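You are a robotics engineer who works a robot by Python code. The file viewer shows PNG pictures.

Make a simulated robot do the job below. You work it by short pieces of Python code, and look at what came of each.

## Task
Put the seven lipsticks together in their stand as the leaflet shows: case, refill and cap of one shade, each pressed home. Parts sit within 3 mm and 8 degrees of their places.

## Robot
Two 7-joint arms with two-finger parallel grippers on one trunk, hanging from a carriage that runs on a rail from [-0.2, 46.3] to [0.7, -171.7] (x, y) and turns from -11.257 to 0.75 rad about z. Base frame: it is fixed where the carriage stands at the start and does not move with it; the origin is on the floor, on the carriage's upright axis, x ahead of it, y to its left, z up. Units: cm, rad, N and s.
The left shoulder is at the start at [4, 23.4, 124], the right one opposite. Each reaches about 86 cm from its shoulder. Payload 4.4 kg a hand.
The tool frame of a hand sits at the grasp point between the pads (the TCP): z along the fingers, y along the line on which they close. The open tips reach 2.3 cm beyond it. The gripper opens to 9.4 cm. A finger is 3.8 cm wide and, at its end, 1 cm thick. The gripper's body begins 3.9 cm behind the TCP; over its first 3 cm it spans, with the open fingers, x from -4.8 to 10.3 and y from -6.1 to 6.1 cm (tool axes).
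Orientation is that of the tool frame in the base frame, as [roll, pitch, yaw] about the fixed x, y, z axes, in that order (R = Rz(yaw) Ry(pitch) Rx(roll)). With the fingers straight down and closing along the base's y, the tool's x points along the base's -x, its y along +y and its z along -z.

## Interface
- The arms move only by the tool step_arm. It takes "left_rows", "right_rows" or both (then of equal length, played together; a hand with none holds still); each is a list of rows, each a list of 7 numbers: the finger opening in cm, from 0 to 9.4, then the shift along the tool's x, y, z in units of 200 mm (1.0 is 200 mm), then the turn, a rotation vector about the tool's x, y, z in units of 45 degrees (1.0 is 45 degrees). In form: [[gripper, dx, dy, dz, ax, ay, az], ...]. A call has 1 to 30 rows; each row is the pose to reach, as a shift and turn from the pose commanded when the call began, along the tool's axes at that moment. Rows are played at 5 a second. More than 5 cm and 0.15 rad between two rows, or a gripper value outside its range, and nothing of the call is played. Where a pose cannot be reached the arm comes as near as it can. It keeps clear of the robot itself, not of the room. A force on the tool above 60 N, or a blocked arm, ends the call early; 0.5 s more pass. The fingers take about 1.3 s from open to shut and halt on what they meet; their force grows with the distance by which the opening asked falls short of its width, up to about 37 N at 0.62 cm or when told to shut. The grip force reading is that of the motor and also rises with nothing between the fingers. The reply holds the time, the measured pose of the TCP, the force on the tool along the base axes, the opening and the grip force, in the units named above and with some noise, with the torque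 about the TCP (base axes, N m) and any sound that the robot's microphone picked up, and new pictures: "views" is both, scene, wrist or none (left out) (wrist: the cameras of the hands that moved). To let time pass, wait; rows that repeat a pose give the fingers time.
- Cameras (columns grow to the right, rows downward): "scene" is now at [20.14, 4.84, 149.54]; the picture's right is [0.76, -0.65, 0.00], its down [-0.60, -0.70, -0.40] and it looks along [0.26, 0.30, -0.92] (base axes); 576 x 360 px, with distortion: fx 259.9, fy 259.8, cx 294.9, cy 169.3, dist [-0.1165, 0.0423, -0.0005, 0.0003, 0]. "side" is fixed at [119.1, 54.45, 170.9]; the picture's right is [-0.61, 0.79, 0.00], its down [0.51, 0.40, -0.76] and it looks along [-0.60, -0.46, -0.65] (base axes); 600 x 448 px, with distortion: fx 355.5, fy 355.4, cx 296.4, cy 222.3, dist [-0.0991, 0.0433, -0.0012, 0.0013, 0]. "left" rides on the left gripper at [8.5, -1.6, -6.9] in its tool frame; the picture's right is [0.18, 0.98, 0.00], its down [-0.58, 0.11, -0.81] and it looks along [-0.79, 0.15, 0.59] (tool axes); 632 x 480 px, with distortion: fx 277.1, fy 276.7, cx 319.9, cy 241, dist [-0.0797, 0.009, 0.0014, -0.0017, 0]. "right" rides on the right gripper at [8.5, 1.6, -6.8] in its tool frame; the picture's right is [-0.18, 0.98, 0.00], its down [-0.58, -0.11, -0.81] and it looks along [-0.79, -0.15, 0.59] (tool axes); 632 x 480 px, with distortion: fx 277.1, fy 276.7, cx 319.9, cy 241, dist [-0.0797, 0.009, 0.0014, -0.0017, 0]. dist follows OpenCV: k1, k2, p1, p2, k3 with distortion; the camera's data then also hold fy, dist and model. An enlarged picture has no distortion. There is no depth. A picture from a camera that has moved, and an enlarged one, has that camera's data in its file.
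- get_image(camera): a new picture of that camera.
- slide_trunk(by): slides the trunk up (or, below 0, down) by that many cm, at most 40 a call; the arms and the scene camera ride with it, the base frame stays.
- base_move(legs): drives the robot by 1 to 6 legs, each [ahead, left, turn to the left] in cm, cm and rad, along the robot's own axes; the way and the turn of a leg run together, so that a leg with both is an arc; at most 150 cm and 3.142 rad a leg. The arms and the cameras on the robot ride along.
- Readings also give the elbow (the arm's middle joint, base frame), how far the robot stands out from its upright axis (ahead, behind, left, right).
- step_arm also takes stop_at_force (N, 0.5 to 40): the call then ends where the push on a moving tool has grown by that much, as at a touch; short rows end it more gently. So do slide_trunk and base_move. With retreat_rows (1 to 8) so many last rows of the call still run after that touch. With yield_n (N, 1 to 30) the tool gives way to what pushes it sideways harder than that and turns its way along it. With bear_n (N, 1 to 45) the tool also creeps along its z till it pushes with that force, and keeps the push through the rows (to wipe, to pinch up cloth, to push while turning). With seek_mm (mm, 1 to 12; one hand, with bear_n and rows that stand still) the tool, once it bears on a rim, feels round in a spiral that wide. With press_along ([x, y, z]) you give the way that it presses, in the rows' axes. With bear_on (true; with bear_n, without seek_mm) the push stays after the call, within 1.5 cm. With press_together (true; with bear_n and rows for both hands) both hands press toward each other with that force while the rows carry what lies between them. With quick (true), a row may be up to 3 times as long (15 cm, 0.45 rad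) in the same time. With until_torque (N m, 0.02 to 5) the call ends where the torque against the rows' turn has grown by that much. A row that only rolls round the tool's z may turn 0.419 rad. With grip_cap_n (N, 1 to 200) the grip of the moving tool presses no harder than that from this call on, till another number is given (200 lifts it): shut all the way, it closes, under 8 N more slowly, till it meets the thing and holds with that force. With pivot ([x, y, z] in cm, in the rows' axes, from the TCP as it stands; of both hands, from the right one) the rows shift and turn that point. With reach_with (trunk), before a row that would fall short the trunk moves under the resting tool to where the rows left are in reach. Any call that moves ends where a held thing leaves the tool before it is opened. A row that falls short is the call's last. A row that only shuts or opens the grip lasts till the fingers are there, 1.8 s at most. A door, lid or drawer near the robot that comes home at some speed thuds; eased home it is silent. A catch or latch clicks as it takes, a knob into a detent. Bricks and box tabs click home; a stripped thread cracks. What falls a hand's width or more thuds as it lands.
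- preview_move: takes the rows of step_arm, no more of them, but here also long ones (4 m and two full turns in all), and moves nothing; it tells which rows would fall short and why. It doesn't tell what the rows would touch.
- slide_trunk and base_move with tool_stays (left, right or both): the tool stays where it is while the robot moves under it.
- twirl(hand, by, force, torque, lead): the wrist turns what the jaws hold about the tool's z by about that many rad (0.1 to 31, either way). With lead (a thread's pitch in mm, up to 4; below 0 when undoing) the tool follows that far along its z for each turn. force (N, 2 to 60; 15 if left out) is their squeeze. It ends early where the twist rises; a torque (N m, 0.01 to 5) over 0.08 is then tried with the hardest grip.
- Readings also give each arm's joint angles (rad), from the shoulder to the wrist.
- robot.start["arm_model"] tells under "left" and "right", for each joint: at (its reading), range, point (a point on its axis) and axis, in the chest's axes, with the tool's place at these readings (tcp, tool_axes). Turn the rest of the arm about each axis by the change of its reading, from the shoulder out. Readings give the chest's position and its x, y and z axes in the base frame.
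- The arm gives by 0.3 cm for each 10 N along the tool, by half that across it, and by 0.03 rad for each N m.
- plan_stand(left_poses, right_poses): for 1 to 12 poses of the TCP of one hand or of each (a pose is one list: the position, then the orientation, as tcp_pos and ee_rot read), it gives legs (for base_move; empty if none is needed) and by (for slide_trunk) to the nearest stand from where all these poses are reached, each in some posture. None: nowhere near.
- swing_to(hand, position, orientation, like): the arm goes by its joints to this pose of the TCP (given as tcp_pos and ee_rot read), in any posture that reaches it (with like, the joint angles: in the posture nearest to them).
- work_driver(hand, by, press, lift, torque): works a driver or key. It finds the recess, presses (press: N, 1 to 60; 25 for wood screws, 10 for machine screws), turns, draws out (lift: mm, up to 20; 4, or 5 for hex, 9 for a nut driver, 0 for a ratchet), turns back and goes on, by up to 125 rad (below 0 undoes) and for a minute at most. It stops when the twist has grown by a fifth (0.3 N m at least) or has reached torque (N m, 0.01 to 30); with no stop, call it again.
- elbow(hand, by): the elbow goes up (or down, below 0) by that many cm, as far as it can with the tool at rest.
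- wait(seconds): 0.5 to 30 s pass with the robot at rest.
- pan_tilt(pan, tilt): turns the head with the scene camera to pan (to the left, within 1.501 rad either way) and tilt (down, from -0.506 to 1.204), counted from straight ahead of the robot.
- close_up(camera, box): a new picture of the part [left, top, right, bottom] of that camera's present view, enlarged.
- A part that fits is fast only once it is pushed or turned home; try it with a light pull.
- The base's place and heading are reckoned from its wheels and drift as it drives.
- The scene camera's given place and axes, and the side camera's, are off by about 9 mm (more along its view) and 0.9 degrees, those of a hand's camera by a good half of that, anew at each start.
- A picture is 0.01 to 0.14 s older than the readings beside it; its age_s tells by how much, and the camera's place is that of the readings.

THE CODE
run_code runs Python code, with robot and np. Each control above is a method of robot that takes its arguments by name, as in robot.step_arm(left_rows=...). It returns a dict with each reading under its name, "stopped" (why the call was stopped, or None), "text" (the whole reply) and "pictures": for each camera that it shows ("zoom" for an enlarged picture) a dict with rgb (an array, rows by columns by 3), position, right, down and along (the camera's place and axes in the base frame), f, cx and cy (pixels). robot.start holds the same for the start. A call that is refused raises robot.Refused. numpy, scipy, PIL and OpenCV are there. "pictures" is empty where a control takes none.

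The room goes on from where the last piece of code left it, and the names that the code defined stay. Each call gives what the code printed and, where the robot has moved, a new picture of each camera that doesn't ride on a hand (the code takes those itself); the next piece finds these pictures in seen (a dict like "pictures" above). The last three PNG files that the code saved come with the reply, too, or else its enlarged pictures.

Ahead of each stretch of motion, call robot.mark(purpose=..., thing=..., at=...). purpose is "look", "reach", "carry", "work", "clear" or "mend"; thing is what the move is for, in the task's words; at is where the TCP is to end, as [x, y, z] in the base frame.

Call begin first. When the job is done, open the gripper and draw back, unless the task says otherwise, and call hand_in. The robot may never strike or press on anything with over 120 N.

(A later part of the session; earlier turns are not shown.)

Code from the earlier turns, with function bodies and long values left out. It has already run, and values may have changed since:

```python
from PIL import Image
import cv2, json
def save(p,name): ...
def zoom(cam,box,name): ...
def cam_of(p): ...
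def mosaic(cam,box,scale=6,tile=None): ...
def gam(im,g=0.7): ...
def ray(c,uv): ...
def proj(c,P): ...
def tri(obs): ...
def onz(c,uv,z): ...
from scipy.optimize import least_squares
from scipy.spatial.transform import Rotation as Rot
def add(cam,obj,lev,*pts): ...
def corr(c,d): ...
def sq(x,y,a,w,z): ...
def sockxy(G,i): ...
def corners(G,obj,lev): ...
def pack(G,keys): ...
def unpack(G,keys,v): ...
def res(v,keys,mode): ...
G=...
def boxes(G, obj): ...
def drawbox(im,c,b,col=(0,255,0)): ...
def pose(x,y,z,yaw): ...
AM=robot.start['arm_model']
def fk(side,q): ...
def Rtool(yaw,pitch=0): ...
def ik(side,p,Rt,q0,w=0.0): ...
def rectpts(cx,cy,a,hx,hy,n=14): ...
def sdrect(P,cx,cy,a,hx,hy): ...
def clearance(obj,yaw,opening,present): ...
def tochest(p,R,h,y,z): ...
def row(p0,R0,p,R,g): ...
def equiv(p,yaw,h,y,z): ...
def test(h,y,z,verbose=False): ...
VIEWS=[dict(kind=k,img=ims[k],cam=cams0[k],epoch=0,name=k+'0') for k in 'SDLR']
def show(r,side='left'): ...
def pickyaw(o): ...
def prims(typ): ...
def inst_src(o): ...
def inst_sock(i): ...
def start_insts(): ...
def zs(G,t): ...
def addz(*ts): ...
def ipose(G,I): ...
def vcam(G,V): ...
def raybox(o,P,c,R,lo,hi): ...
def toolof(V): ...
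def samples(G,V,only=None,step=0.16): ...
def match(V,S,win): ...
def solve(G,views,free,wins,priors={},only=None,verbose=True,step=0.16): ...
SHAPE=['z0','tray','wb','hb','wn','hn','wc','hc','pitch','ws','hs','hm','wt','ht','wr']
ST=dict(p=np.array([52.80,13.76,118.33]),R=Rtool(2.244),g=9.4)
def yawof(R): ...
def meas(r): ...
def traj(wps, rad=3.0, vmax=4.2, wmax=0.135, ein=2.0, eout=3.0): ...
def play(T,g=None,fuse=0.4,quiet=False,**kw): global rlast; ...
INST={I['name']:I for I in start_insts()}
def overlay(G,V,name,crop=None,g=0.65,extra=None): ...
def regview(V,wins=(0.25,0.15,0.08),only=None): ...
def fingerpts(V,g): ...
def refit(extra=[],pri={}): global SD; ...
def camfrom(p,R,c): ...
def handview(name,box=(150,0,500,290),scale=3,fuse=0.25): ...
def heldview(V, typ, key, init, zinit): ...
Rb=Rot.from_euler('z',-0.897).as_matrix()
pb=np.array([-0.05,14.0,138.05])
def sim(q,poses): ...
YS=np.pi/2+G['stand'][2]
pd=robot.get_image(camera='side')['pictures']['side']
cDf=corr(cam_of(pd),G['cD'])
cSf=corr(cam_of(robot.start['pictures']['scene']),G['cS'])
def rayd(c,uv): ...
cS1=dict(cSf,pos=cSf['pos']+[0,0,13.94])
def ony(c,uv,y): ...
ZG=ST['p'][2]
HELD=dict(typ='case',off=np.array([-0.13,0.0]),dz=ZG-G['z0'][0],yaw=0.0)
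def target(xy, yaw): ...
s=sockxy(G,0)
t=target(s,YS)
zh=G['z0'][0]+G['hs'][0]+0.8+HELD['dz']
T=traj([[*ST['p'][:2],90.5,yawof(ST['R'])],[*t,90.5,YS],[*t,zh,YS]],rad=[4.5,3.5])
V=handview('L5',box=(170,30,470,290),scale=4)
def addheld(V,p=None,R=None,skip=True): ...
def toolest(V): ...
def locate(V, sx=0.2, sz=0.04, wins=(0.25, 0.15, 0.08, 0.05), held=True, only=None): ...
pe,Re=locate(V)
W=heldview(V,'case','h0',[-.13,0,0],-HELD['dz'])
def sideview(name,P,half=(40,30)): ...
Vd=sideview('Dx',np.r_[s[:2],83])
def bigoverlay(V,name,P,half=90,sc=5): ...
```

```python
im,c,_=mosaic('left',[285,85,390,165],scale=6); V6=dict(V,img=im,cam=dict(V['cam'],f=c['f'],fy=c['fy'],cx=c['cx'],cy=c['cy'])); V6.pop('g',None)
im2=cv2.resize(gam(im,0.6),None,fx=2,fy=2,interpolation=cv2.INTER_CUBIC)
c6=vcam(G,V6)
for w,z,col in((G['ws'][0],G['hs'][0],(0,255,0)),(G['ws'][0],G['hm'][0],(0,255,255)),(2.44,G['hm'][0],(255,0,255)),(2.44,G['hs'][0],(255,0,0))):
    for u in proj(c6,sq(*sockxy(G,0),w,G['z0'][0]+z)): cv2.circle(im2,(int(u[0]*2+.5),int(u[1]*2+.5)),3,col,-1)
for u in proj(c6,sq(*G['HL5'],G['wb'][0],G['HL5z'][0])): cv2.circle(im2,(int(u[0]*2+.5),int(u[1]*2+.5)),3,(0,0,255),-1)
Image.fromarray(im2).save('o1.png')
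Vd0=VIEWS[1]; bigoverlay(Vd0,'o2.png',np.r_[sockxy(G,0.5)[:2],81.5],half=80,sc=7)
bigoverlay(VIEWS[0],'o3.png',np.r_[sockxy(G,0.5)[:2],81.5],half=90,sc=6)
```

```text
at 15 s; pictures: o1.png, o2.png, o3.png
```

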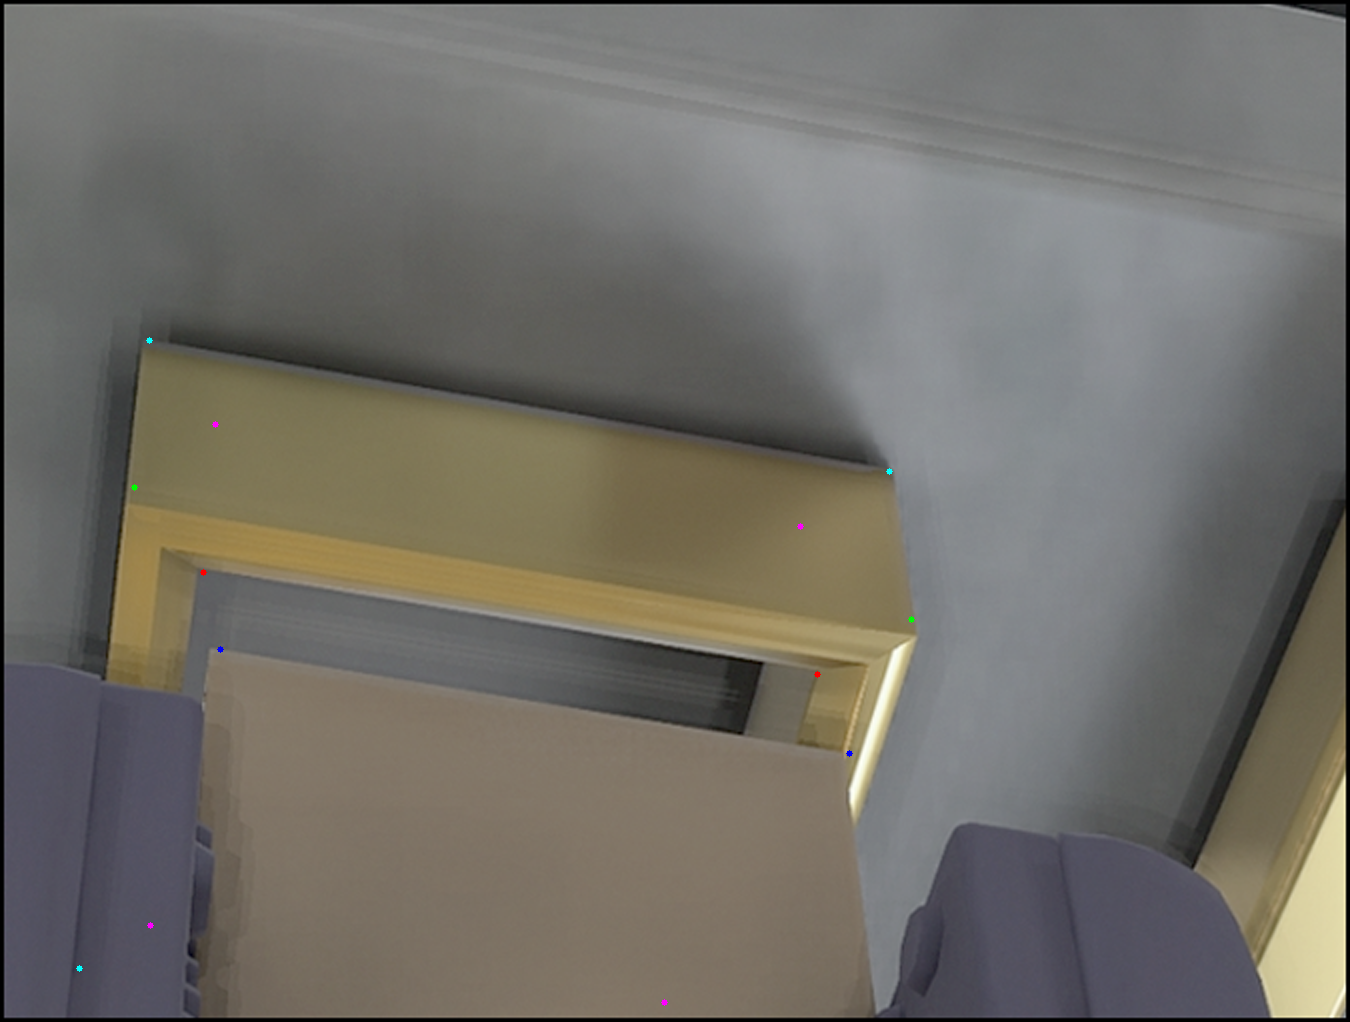

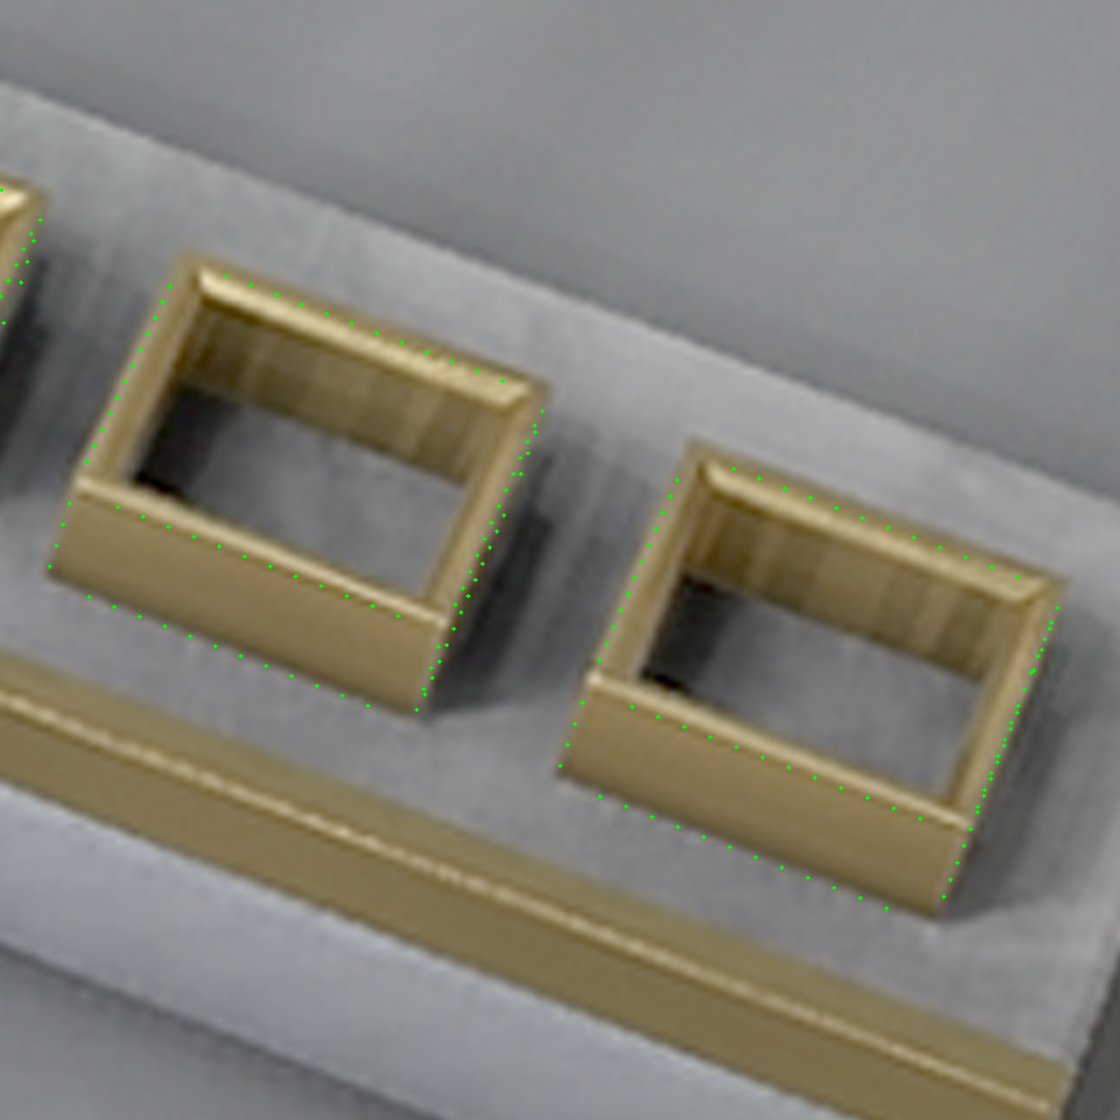

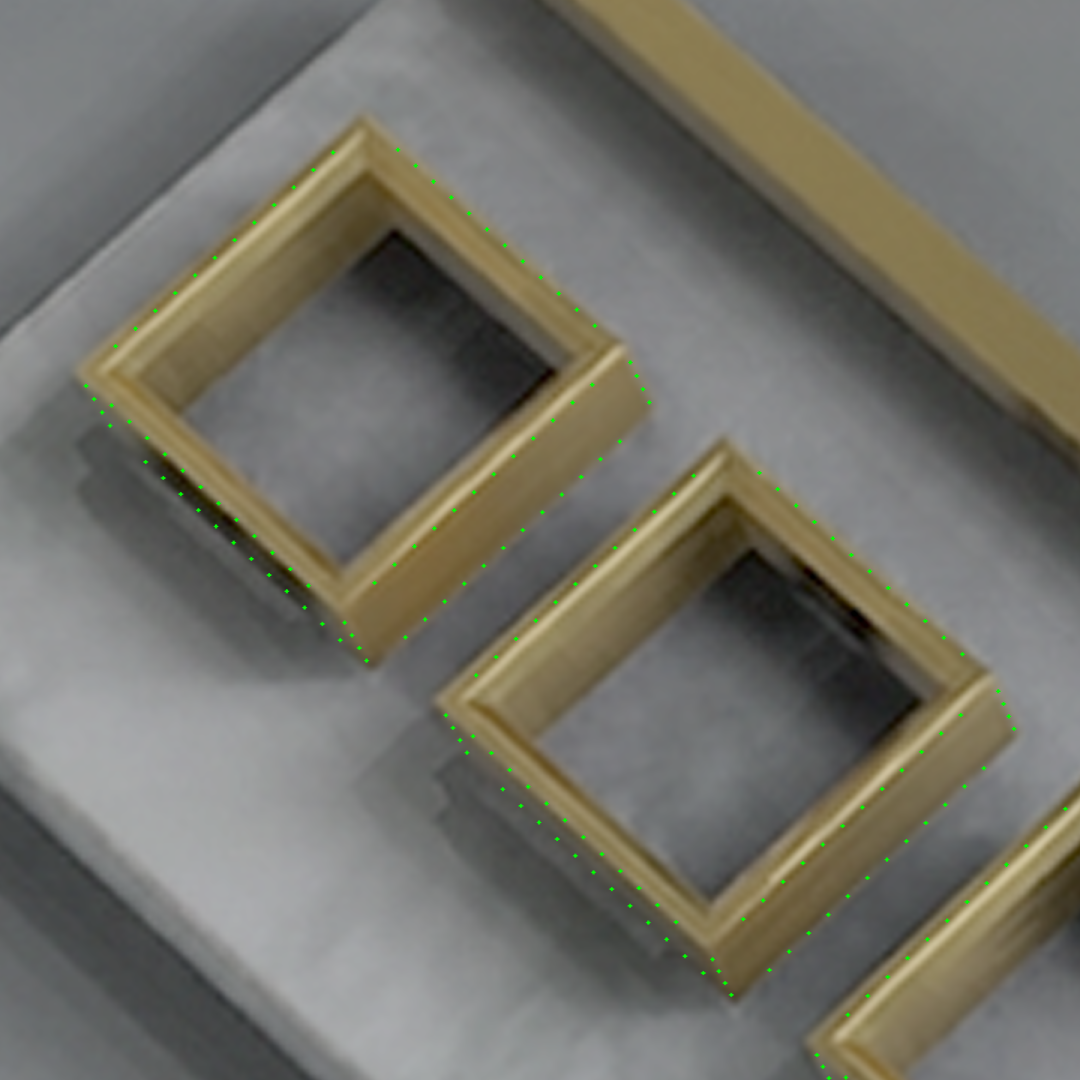

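```python
def unbig(V,P,half,sc,pts):
    u=proj(vcam(G,V),P)[0]; return np.array(pts,float)/sc+(u-half)
Pc=np.r_[sockxy(G,0.5)[:2],81.5]; MO=[]
for Vv,half,sc,L in((VIEWS[1],80,7,[(0,'hs',[(693,438),(1068,580),(968,828),(590,675)]),(0,'hm',[(557,772),(940,920)]),(1,'hs',[(186,250),(551,385),(445,622),(77,480)]),(1,'hm',[(46,574),(421,717)])]),
   (VIEWS[0],90,6,[(0,'hs',[(365,113),(628,343),(77,372)]),(0,'hm',[(654,405),(372,668)]),(1,'hs',[(724,435),(993,673),(433,700)]),(1,'hm',[(1019,733),(736,1001)])])):
    for i,k,pts in L: MO.append((vcam(G,Vv),i,k,unbig(Vv,Pc,half,sc,pts),0.5))
def f(x):
    H=dict(G,stand=np.r_[x[:2],G['stand'][2]],ws=x[2:3],hs=x[3:4],hm=x[4:5]); r=[]
    ch=dict(c6,pos=c6['pos']+x[5:8])
    for c,i,k,pts,sg in MO+[(ch,0,'hm',np.array([(143,340),(891,471)])/2,1.5),(ch,0,'hs',np.array([(127,503),(917,636)])/2,1.5)]:
        uv=proj(c,sq(*sockxy(H,i),H['ws'][0],G['z0'][0]+H[k][0])); d=uv[None]-pts[:,None]; j=np.argmin((d**2).sum(2),1); r.append(d[np.arange(len(pts)),j].ravel()/sg)
    return np.concatenate(r+[x[5:8]/[.3,.3,.05]])
so=least_squares(f,np.r_[G['stand'][:2],3.05,2.9,1.75,0,0,0]); print(so.x,np.sqrt(np.mean(so.fun**2)),G['stand'])
```

```text
[27.879 28.139  3.055  2.965  1.812  0.02  -0.017 -0.007] 0.6426746886235516 [27.873 28.139  0.126]
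at 15 s; pictures: none, as the robot has not moved
```

```python
G['stand'][:2]=so.x[:2]; G['ws']=so.x[2:3].copy(); G['hs']=so.x[3:4].copy(); G['hm']=so.x[4:5].copy()
for k in('ws','hs','hm'): SHAPE.remove(k)
ST['p']=pe+so.x[5:8]; ST['R']=Re; HELD['off']=np.array([-0.126,0.025])
s=sockxy(G,0); t=target(s,YS); zseat=G['z0'][0]+G['hm'][0]+HELD['dz']; print(ST['p'],t,zseat)
robot.mark(purpose='work',thing='beige case',at=[*map(float,t),float(zseat)])
zz=np.r_[ST['p'][2]-0.15,np.arange(ST['p'][2]-0.4,zseat-0.45,-0.25)]
T=np.array([[*t,z,YS] for z in zz])
r=play(T,stop_at_force=6,fuse=0); print(r['text'])
```

```text
[26.32  40.981 86.381] [26.308 40.789] 84.60176736236369
t 17.9 stop stopped in row 9 (left hand): the force on the tool changed by as much as was asked; the commanded pose now lies on the row's line, as far along as the tool got pos [26.24, 40.77, 84.71] rot [-3.141, -0.003, 1.696] F [-0.1, 2.7, -0.5] T [0.08, -0.02, 0.05] w 2.36 gf 36.8
    ["left joints allow a turn about the tool's z of: [4.363, -2.443]", "stopped in row 9 (left hand): the force on the tool changed by as much as was asked; the commanded pose now lies on the row's line, as far along as the tool got"]
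    rows 9 err [-0.068 -0.019  0.479] [ 0.003  0.001 -0.   ] elbow [40.81, 54.75, 126.5] q [-0.866, 1.208, -0.799, 2.103, -0.175, -0.777, 0.895] chest z 137.97
time_s: 17.9
left_tcp_pos: [26.24, 40.77, 84.71]
left_ee_rot: [-3.141, -0.003, 1.696]
left_force: [-0.1, 2.7, -0.5]
left_wrist_torque: [0.08, -0.02, 0.05]
left_width: 2.36
left_finger_force: 36.8
left_joint angles: [-0.866, 1.208, -0.799, 2.103, -0.175, -0.777, 0.895]
left_elbow: [40.81, 54.75, 126.5]
right_tcp_pos: [32.1, -23.26, 118.28]
right_ee_rot: [-3.141, 0.0, 2.244]
right_force: [0.0, 0.4, -0.3]
right_wrist_torque: [-0.05, 0.01, -0.02]
right_width: 9.37
right_finger_force: 0.1
right_joint angles: [1.091, 0.145, -1.049, 1.662, 1.087, -2.009, 1.279]
right_elbow: [3.22, -31.88, 122.01]
left joints allow a turn about the tool's z of: [4.363, -2.443]
trunk travel left (down, up): [-51.7, 25.3]
robot x, y, heading: [-0.2, 14.09, -0.898]
stands out: [54.0, 15.5, 65.7, 33.1]
chest position: [0.12, 14.05, 137.97]
chest axes: [[0.6243, -0.7812, -0.0002], [0.7812, 0.6243, 0.0003], [-0.0001, -0.0003, 1.0]]
head pan, tilt: [0.862, 1.162]
stopped in row 9 (left hand): the force on the tool changed by as much as was asked; the commanded pose now lies on the row's line, as far along as the tool got
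at 18 s; pictures: scene, side
```

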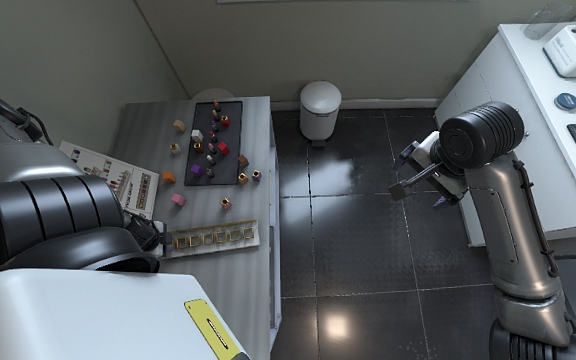

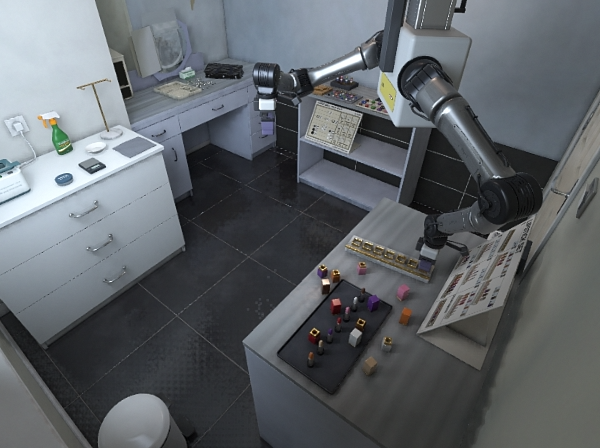

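```python
ST['p'][2]=84.68
T=np.array([[ST['p'][0],ST['p'][1]+0.04,ST['p'][2],YS]]*4)
r=play(T,bear_n=20,fuse=0); print(r['text'])
V=handview('L6',box=(230,70,420,250),scale=4,fuse=0); addheld(V); overlay(G,V,'o1.png')
```

```text
t 18.8 stop None pos [26.25, 40.77, 84.7] rot [-3.141, -0.002, 1.696] F [0.3, 2.2, 18.3] T [0.03, 0.0, 0.02] w 2.36 gf 35.9
    ["left joints allow a turn about the tool's z of: [4.363, -2.443]"]
    rows 4 err [-0.058 -0.059  0.02 ] [ 0.002  0.001 -0.   ] elbow [40.84, 55.23, 126.23] q [-0.866, 1.204, -0.799, 2.101, -0.175, -0.773, 0.892] chest z 137.94
time_s: 18.8
left_tcp_pos: [26.25, 40.77, 84.7]
left_ee_rot: [-3.141, -0.002, 1.696]
left_force: [0.3, 2.2, 18.3]
left_mean force: [0.22, 1.73, 21.55]
left_wrist_torque: [0.03, 0.0, 0.02]
left_width: 2.36
left_finger_force: 35.9
left_joint angles: [-0.866, 1.204, -0.799, 2.101, -0.175, -0.773, 0.892]
left_elbow: [40.84, 55.23, 126.23]
right_tcp_pos: [32.22, -23.19, 118.28]
right_ee_rot: [-3.141, 0.0, 2.244]
right_force: [0.4, 0.1, 0.2]
right_mean force: [0.19, 0.16, 0.02]
right_wrist_torque: [0.02, 0.0, -0.01]
right_width: 9.37
right_finger_force: 0.1
right_joint angles: [1.089, 0.145, -1.049, 1.662, 1.087, -2.009, 1.278]
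right_elbow: [3.19, -31.91, 122.0]
left joints allow a turn about the tool's z of: [4.363, -2.443]
trunk travel left (down, up): [-51.7, 25.3]
robot x, y, heading: [-0.2, 14.09, -0.898]
stands out: [54.0, 15.5, 65.7, 33.1]
chest position: [-0.02, 14.24, 137.94]
chest axes: [[0.6243, -0.7812, -0.0003], [0.7812, 0.6243, 0.001], [-0.0006, -0.0008, 1.0]]
head pan, tilt: [0.862, 1.162]
at 19 s; pictures: scene, side, o1.png
```

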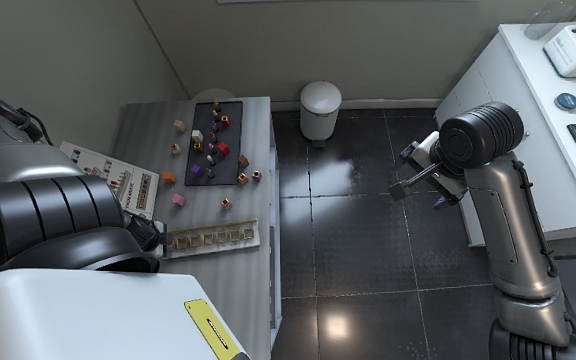

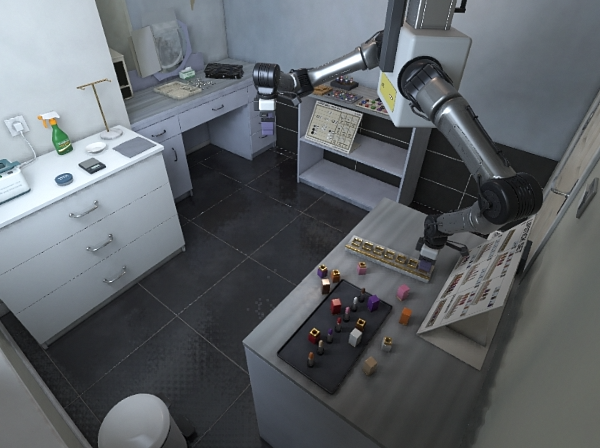

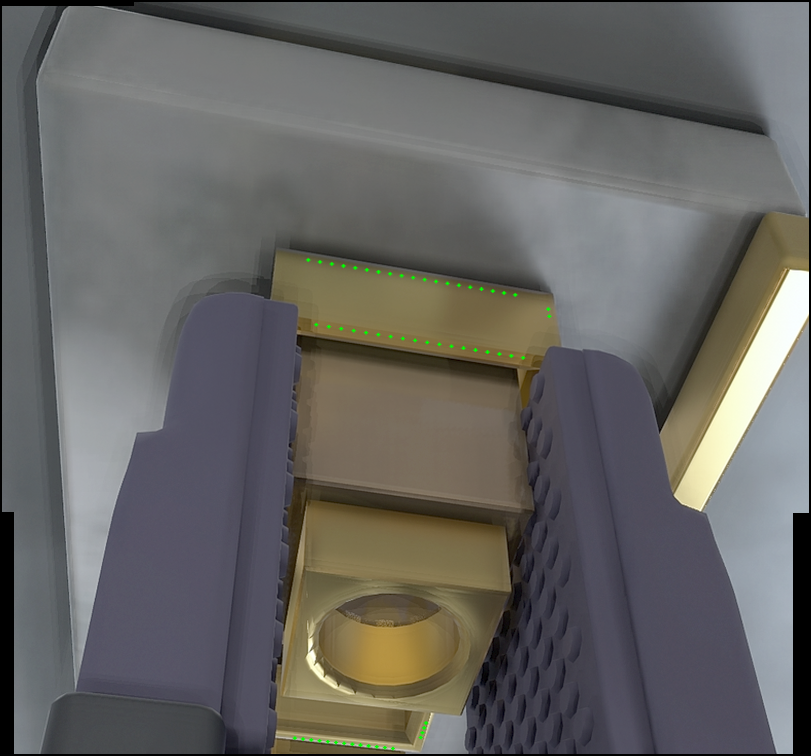

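```python
ST['p'][2]=84.68
T=np.array([[ST['p'][0],ST['p'][1],ST['p'][2]+d,YS] for d in (0.06,0.12,0.12,0.12)])
r=play(T,fuse=0); print(r.get('left_mean force'))
V7=handview('L7',box=(230,70,420,250),scale=4,fuse=0); addheld(V7); overlay(G,V7,'o1.png')
```

```text
t 19.7 stop None pos [26.24, 40.78, 84.7] rot [3.14, 0.0, 1.696] F [2.9, 0.0, 15.0] T [0.01, -0.05, 0.0] w 2.36 gf 36.6
    ["left joints allow a turn about the tool's z of: [4.363, -2.443]"]
    rows 4 err [-0.068 -0.049 -0.1  ] [-0.    -0.002 -0.   ] elbow [40.76, 55.13, 125.97] q [-0.867, 1.204, -0.798, 2.101, -0.18, -0.773, 0.895] chest z 137.94
[1.29, 0.98, 15.48]
at 20 s; pictures: scene, side, o1.png
```

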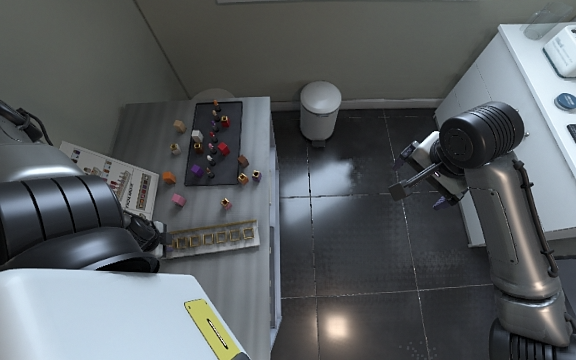

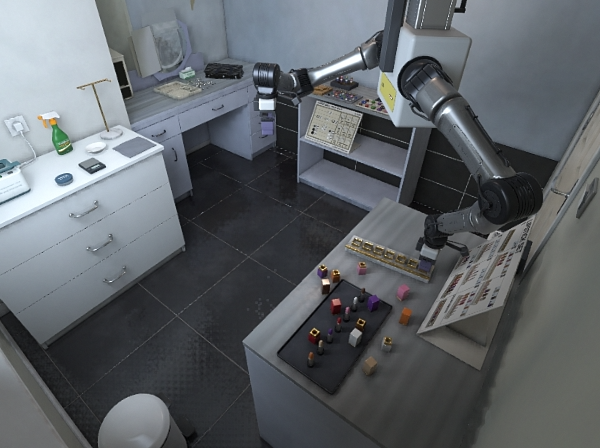

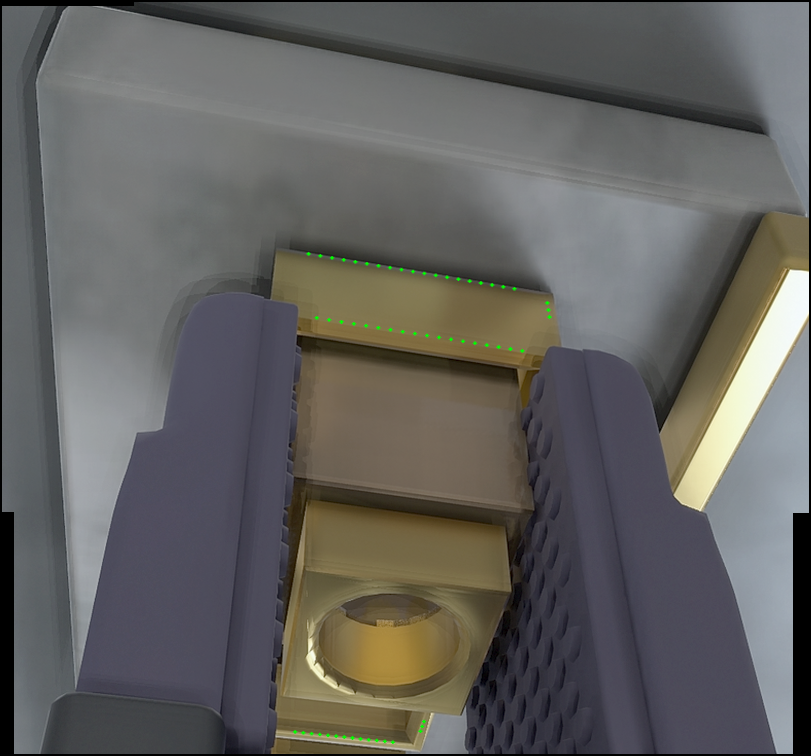

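```python
ST['p'][2]=84.68-15.5*0.03
T=np.array([[ST['p'][0],ST['p'][1],z,YS] for z in (84.55,84.78,84.78,84.78)])
r=play(T,fuse=0); print(r.get('left_mean force'))
V8=handview('L8',box=(230,70,420,250),scale=4,fuse=0); addheld(V8); overlay(G,V8,'o1.png')
def shift(a,b,box):
    x0,y0,x1,y1=box; A=cv2.cvtColor(a[y0:y1,x0:x1],cv2.COLOR_RGB2GRAY).astype(np.float32);B=cv2.cvtColor(b[y0:y1,x0:x1],cv2.COLOR_RGB2GRAY).astype(np.float32)
    M=np.eye(2,3,dtype=np.float32); _,M=cv2.findTransformECC(A,B,M,cv2.MOTION_TRANSLATION); return M[:,2]
print('stand',shift(V7['img'],V8['img'],(250,220,600,290)),'case',shift(V7['img'],V8['img'],(310,480,500,700)))
```

```text
t 20.6 stop None pos [26.23, 40.78, 84.71] rot [3.139, -0.002, 1.696] F [1.6, 0.2, -0.4] T [0.01, -0.04, 0.04] w 2.36 gf 36.7
    ["left joints allow a turn about the tool's z of: [4.363, -2.443]"]
    rows 4 err [-0.078 -0.049 -0.07 ] [ 0.002 -0.002 -0.   ] elbow [40.76, 55.13, 125.97] q [-0.871, 1.206, -0.796, 2.103, -0.182, -0.775, 0.897] chest z 137.94
[1.83, 0.72, -0.48]
stand [ 0.003 -0.72 ] case [-0.024  0.007]
at 21 s; pictures: scene, side, o1.png
```

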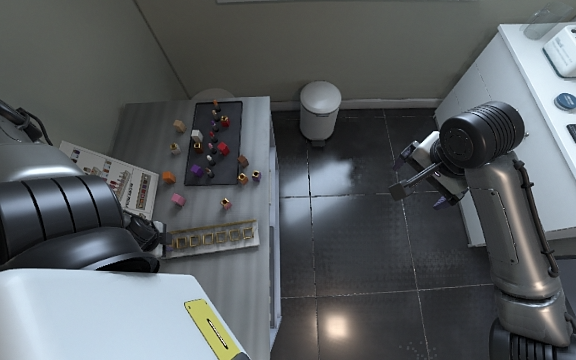

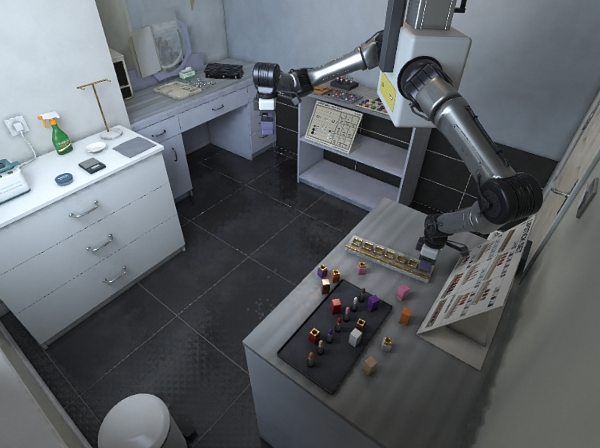

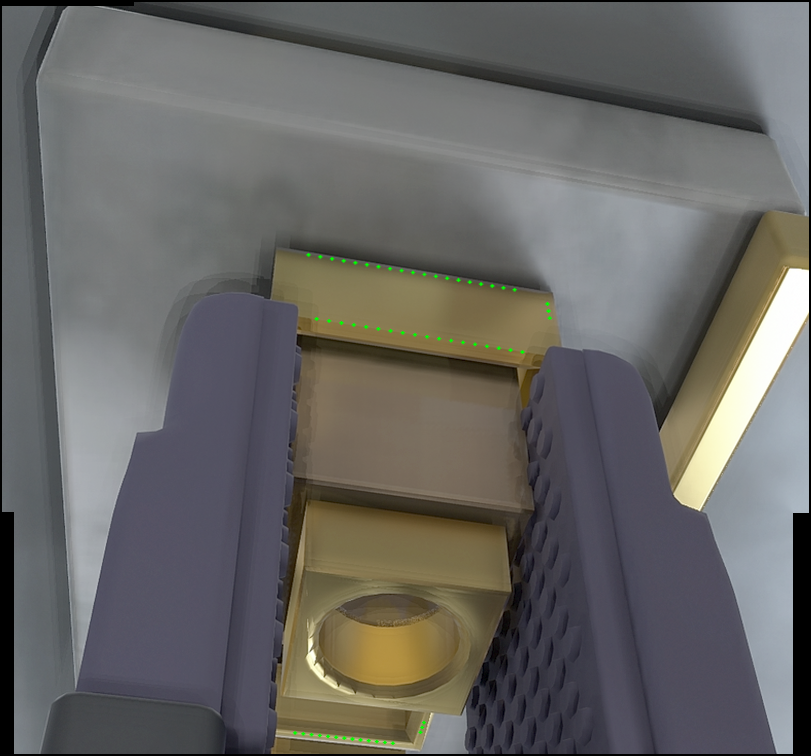

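```python
T=np.array([[ST['p'][0],ST['p'][1],z,YS] for z in (84.90,84.90,84.90)])
r=play(T,fuse=0); print(r.get('left_mean force'))
V9=handview('L9',box=(230,70,420,250),scale=4,fuse=0)
print('stand',shift(V7['img'],V9['img'],(250,220,600,290)),'case',shift(V7['img'],V9['img'],(310,480,500,700)))
```

```text
t 21.3 stop None pos [26.31, 40.64, 84.76] rot [3.137, -0.004, 1.696] F [2.0, 1.5, -0.8] T [0.05, -0.02, 0.05] w 2.36 gf 36.6
    ["left joints allow a turn about the tool's z of: [4.363, -2.443]"]
    rows 3 err [ 0.002 -0.189 -0.14 ] [ 0.004 -0.004 -0.   ] elbow [40.8, 54.86, 126.08] q [-0.871, 1.208, -0.796, 2.107, -0.178, -0.78, 0.897] chest z 137.95
[2.39, 1.51, -0.7]
stand [ 0.541 -5.908] case [-0.025  0.033]
at 21 s; pictures: scene, side, 266_zoom.png, 267_zoom.png, 268_zoom.png
```

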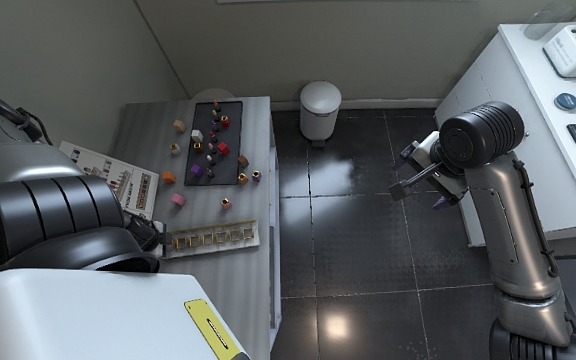

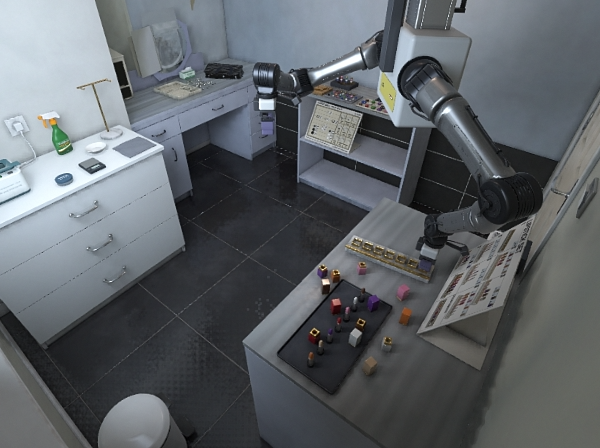

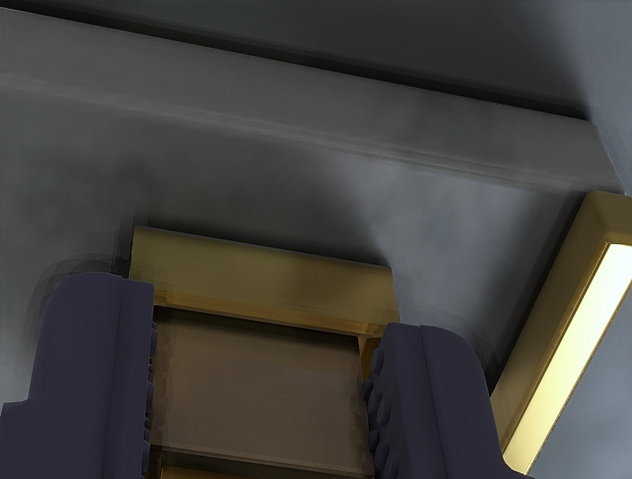

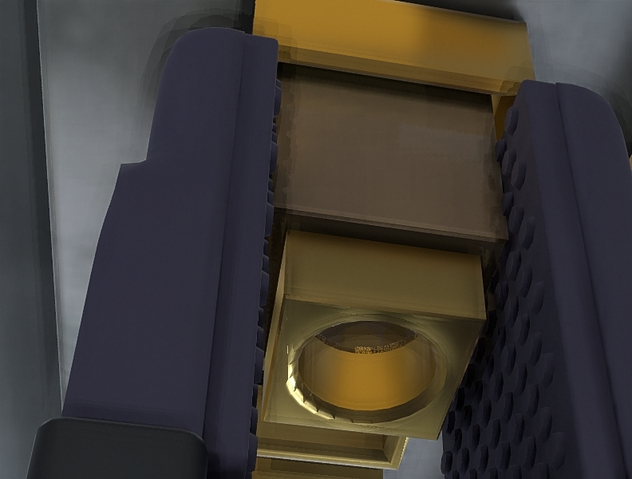

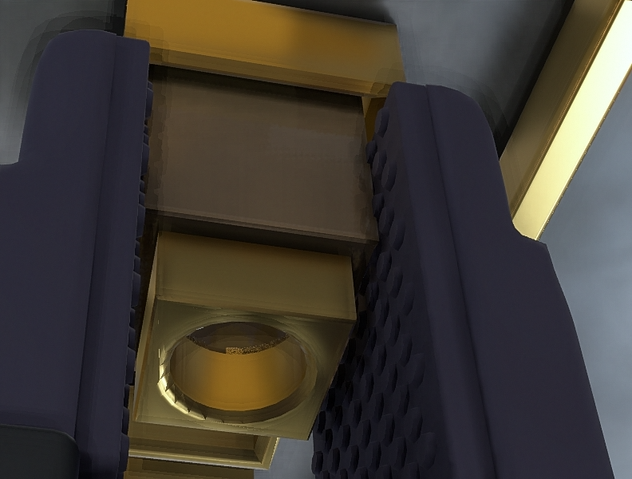

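```python
V5=[v for v in [W] ][0]
for Vv in (V7,V9):
    pe,Re=locate(Vv,sx=0.1,sz=0.2,wins=(0.12,0.08,0.05)); print(pe,'case bottom',G['H'+Vv['name']+'z'],G['H'+Vv['name']],'floor',G['z0']+G['hm'])
Wh=heldview(V7,'case','h1',[-.13,0,0],-HELD['dz'])
sd=solve(G,[Wh],['h1','h1z'],[0.1,0.06,0.04],priors={'h1z':(np.array([-HELD['dz']]),np.array([.02]))},step=0.1); print(G['h1'],G['h1z'])
overlay(G,V7,'o1.png')
print(shift(W['img'][650:920,560:830],V7['img'][450:720,280:550],(20,20,250,250)), W['cam']['cx']-V7['cam']['cx'],W['cam']['cy']-V7['cam']['cy'])
```

```text
locate L7 [-0.069 -0.025 -0.014 -0.    -0.    -0.   ] sd [0.016 0.015 0.023] n 81 inl 0.75
[26.239 40.804 84.786] case bottom [80.895] [26.23  40.676  1.696] floor [80.711]
  locate L9 [-0.064 -0.043 -0.026 -0.    -0.    -0.   ] sd [0.015 0.015 0.022] n 83 inl 1.0
[26.243 40.786 84.874] case bottom [80.984] [26.235 40.658  1.696] floor [80.711]
[('L7h', 115, 0.65)]
[-0.09   0.042 -0.001] [-3.879]
[-3.058  1.307] 283.0 199.0
at 21 s; pictures: o1.png
```

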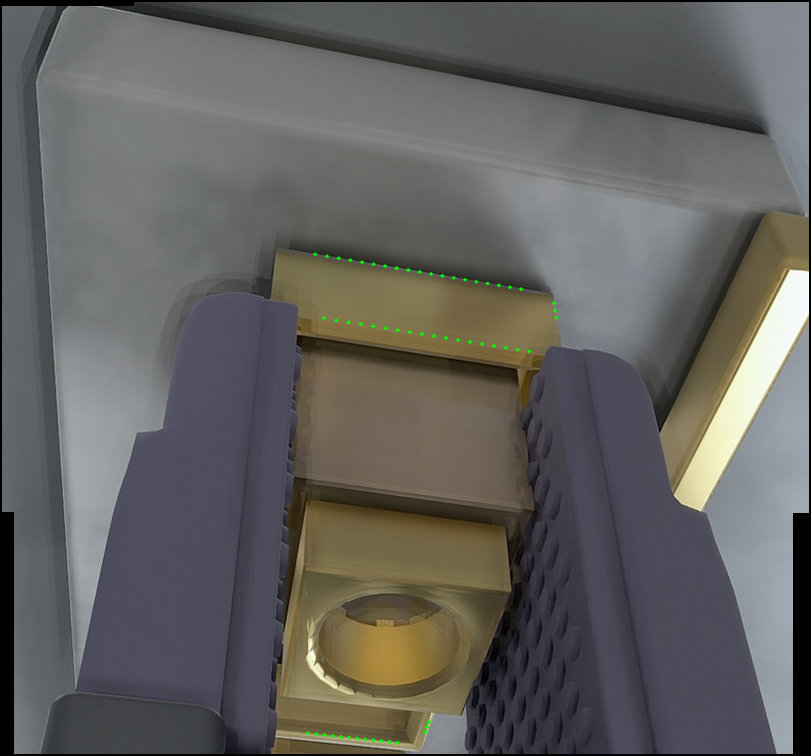

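```python
robot.mark(purpose='work',thing='beige case',at=[26.33,40.85,84.6])
T=np.array([[ST['p'][0],ST['p'][1],z,YS] for z in (85.3,85.9,86.2,86.2,86.2)])
r=play(T,fuse=0); print(r.get('left_mean force'))
V10=handview('L10',box=(230,70,420,250),scale=4,fuse=0); print(V10['dcam'])
pe,Re=locate(V10,sx=0.15,sz=0.05,wins=(0.12,0.08,0.05),only=['sock0']); print(pe,G['HL10'],sockxy(G,0))
overlay(G,V10,'o1.png')
Vd=sideview('Dx',np.r_[s[:2],83]); addheld(Vd,pe,Re,skip=False); bigoverlay(Vd,'o2.png',np.r_[s[:2],82.5],half=55,sc=10)
```

```text
t 22.4 stop None pos [26.21, 40.66, 86.07] rot [3.14, -0.001, 1.696] F [0.3, 0.2, 0.2] T [-0.01, 0.01, 0.02] w 2.36 gf 36.5
    ["left joints allow a turn about the tool's z of: [4.363, -2.269]"]
    rows 5 err [-0.098 -0.169 -0.13 ] [ 0.001 -0.001 -0.   ] elbow [42.07, 54.4, 127.37] q [-0.867, 1.25, -0.824, 2.145, -0.202, -0.792, 0.944] chest z 137.92
[-0.05, -0.06, -0.03]
[-0.213  0.008  0.297 -0.     0.001 -0.   ]
  locate L10 [-0.051 -0.102 -0.031 -0.     0.     0.   ] sd [0.018 0.024 0.047] n 80 inl 0.91
[26.257 40.727 86.169] [26.248 40.599  1.696] [26.299 40.661  0.126]
at 22 s; pictures: scene, side, o1.png, o2.png
```

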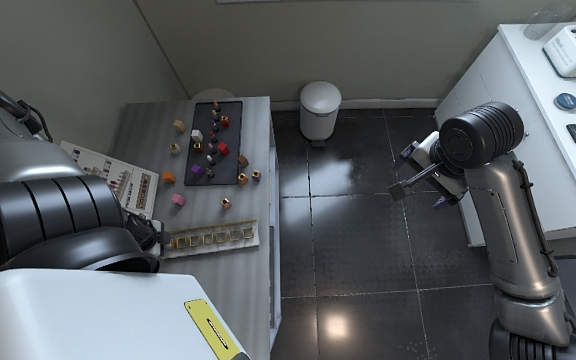

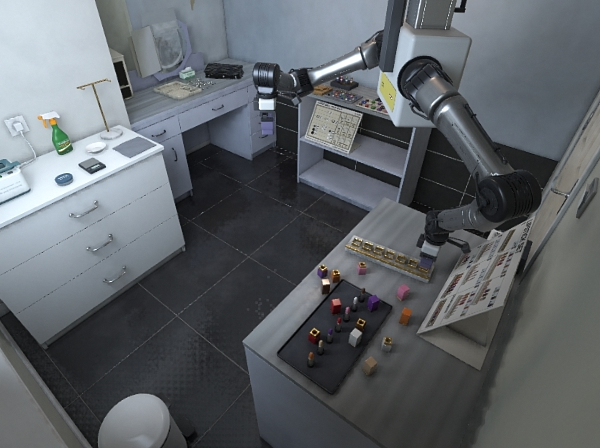

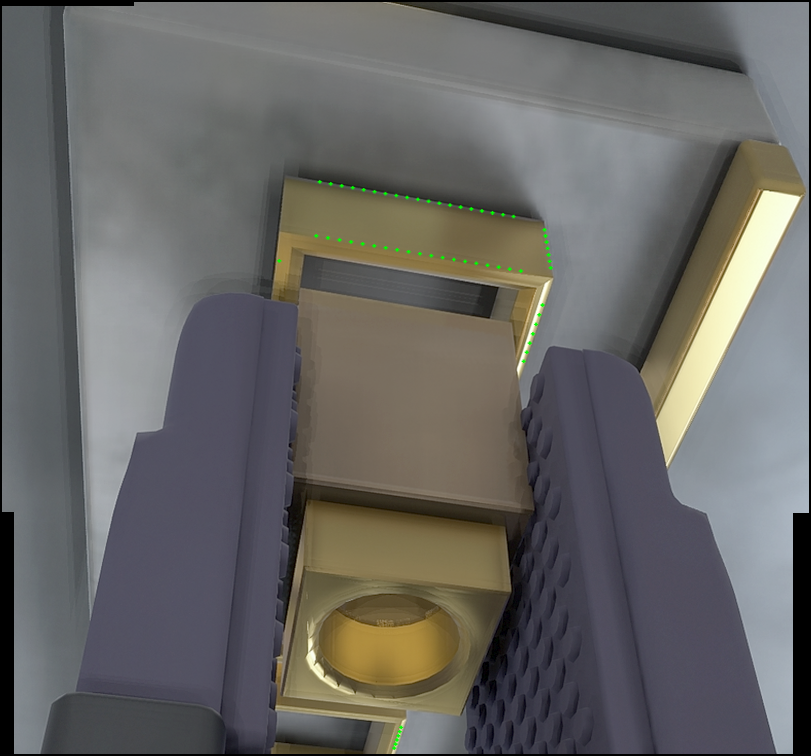

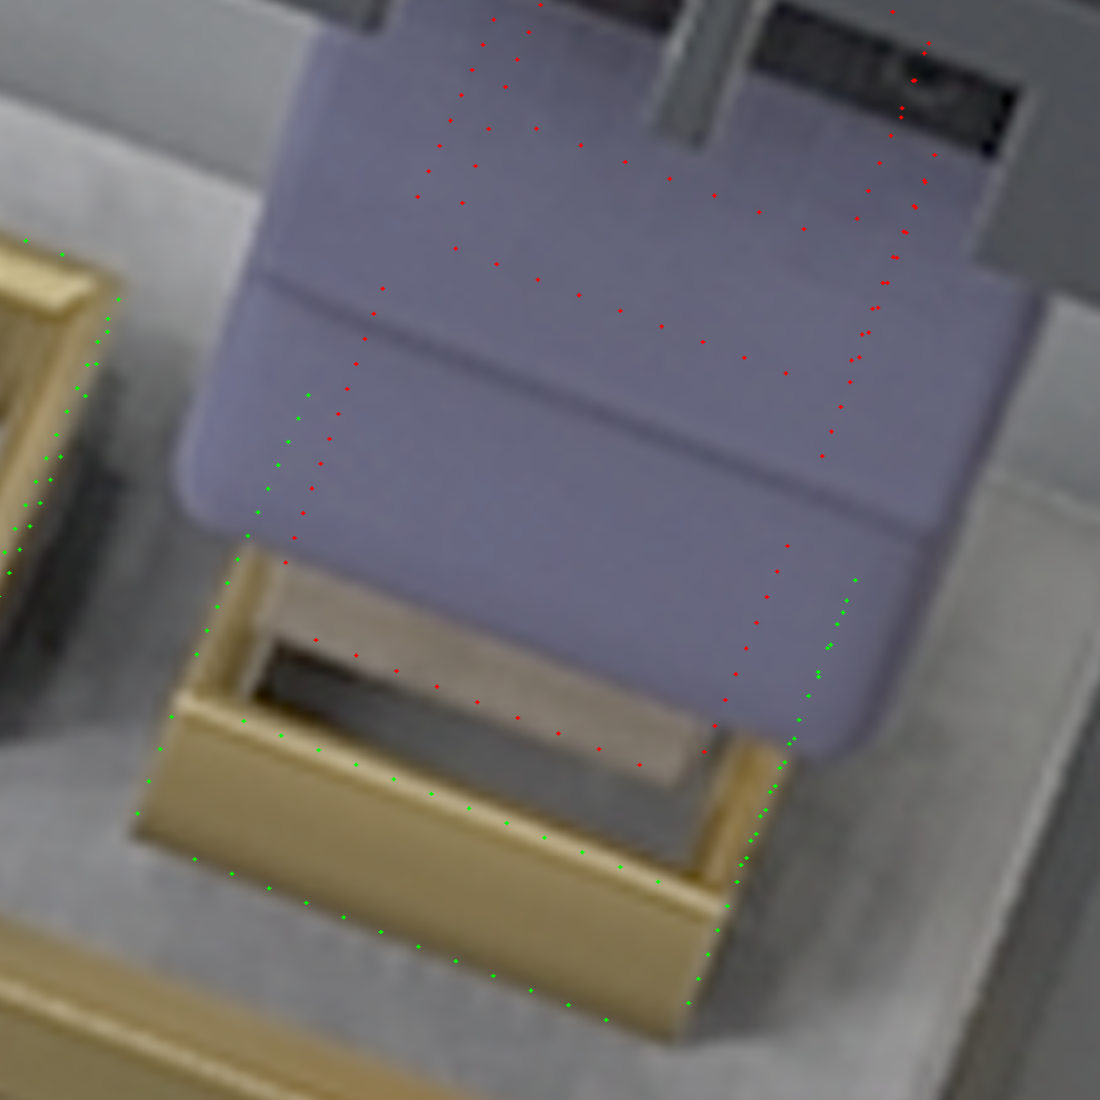

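```python
x,y=ST['p'][0]+0.06,ST['p'][1]+0.09
T=np.array([[x,y,z,YS] for z in (86.05,85.7,85.2,84.8,84.4,84.0,83.7,83.55,83.55,83.55)])
r=play(T,fuse=0); print(r.get('left_mean force'))
V11=handview('L11',box=(230,70,420,250),scale=4,fuse=0); Image.fromarray(gam(V11['img'])).save('o1.png')
print('stand',shift(V7['img'],V11['img'],(250,220,600,290)),'case',shift(V7['img'],V11['img'],(310,480,500,700)))
```

```text
t 24.5 stop None pos [26.21, 40.78, 84.77] rot [-3.141, -0.001, 1.694] F [0.7, 0.5, 38.3] T [0.06, -0.08, 0.01] w 2.36 gf 37.0
    ["left joints allow a turn about the tool's z of: [4.363, -2.618]"]
    rows 10 err [-0.158 -0.139  1.22 ] [ 0.001  0.001 -0.002] elbow [41.35, 54.53, 126.21] q [-0.84, 1.21, -0.833, 2.098, -0.183, -0.773, 0.908] chest z 138.04
[0.58, 0.91, 37.83]
stand [-1.43   6.106] case [-0.035  0.012]
at 25 s; pictures: scene, side, o1.png
```

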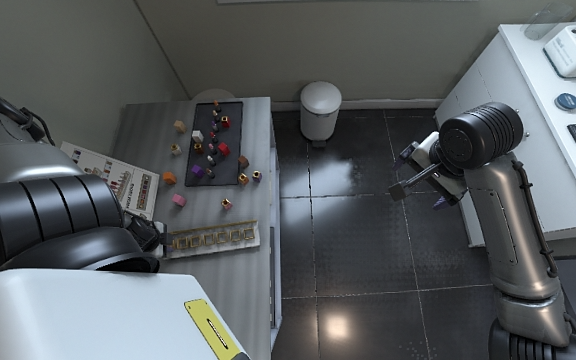

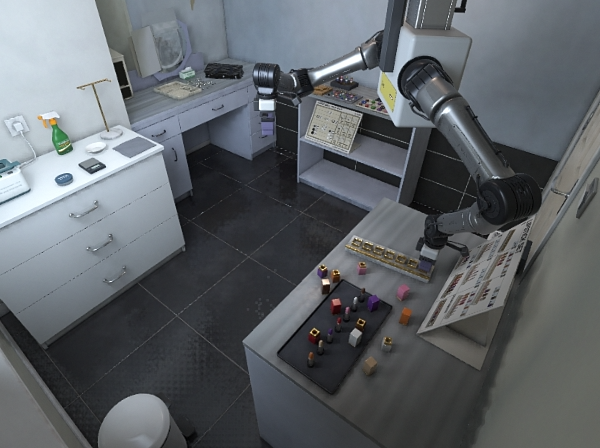

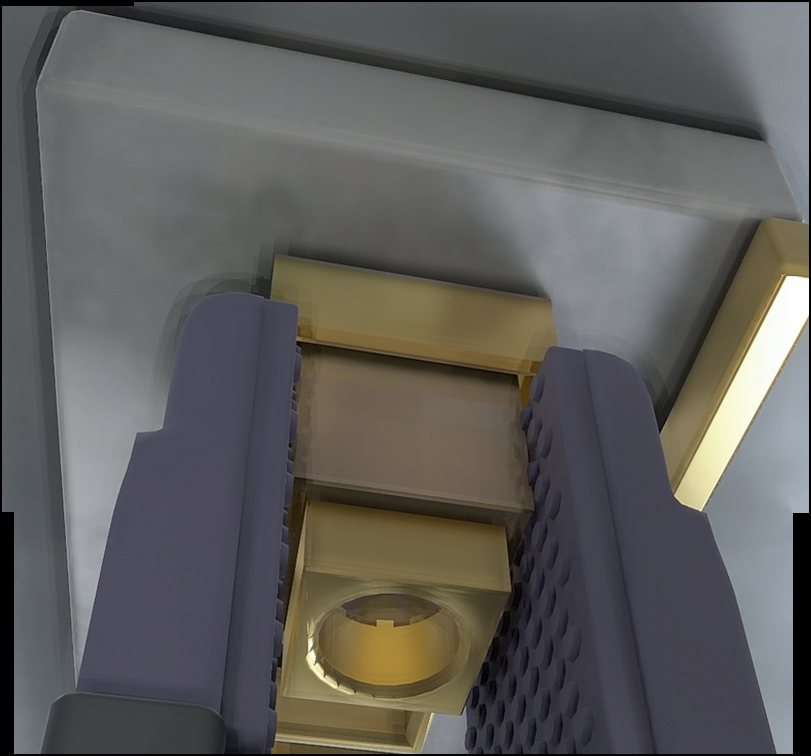

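```python
T=np.array([[x,y,z,YS] for z in (84.2,84.7,84.92,84.92,84.92)])
r=play(T,fuse=0); print(r.get('left_mean force'))
V12=handview('L12',box=(230,70,420,250),scale=4,fuse=0); Image.fromarray(gam(V12['img'])).save('o1.png')
print('stand',shift(V11['img'],V12['img'],(250,220,600,290)),'case',shift(V11['img'],V12['img'],(310,480,500,700)))
```

```text
t 25.6 stop None pos [26.33, 40.61, 84.76] rot [3.14, -0.001, 1.696] F [0.4, 0.8, 0.3] T [-0.01, -0.01, -0.02] w 2.36 gf 36.5
    ["left joints allow a turn about the tool's z of: [4.363, -2.443]"]
    rows 5 err [-0.038 -0.309 -0.16 ] [ 0.001 -0.001 -0.   ] elbow [41.41, 54.67, 126.35] q [-0.848, 1.22, -0.827, 2.105, -0.187, -0.773, 0.918] chest z 138.08
[-0.09, 0.19, -0.24]
stand [ -5.356 -13.414] case [-0.005  0.023]
at 26 s; pictures: scene, side, o1.png
```

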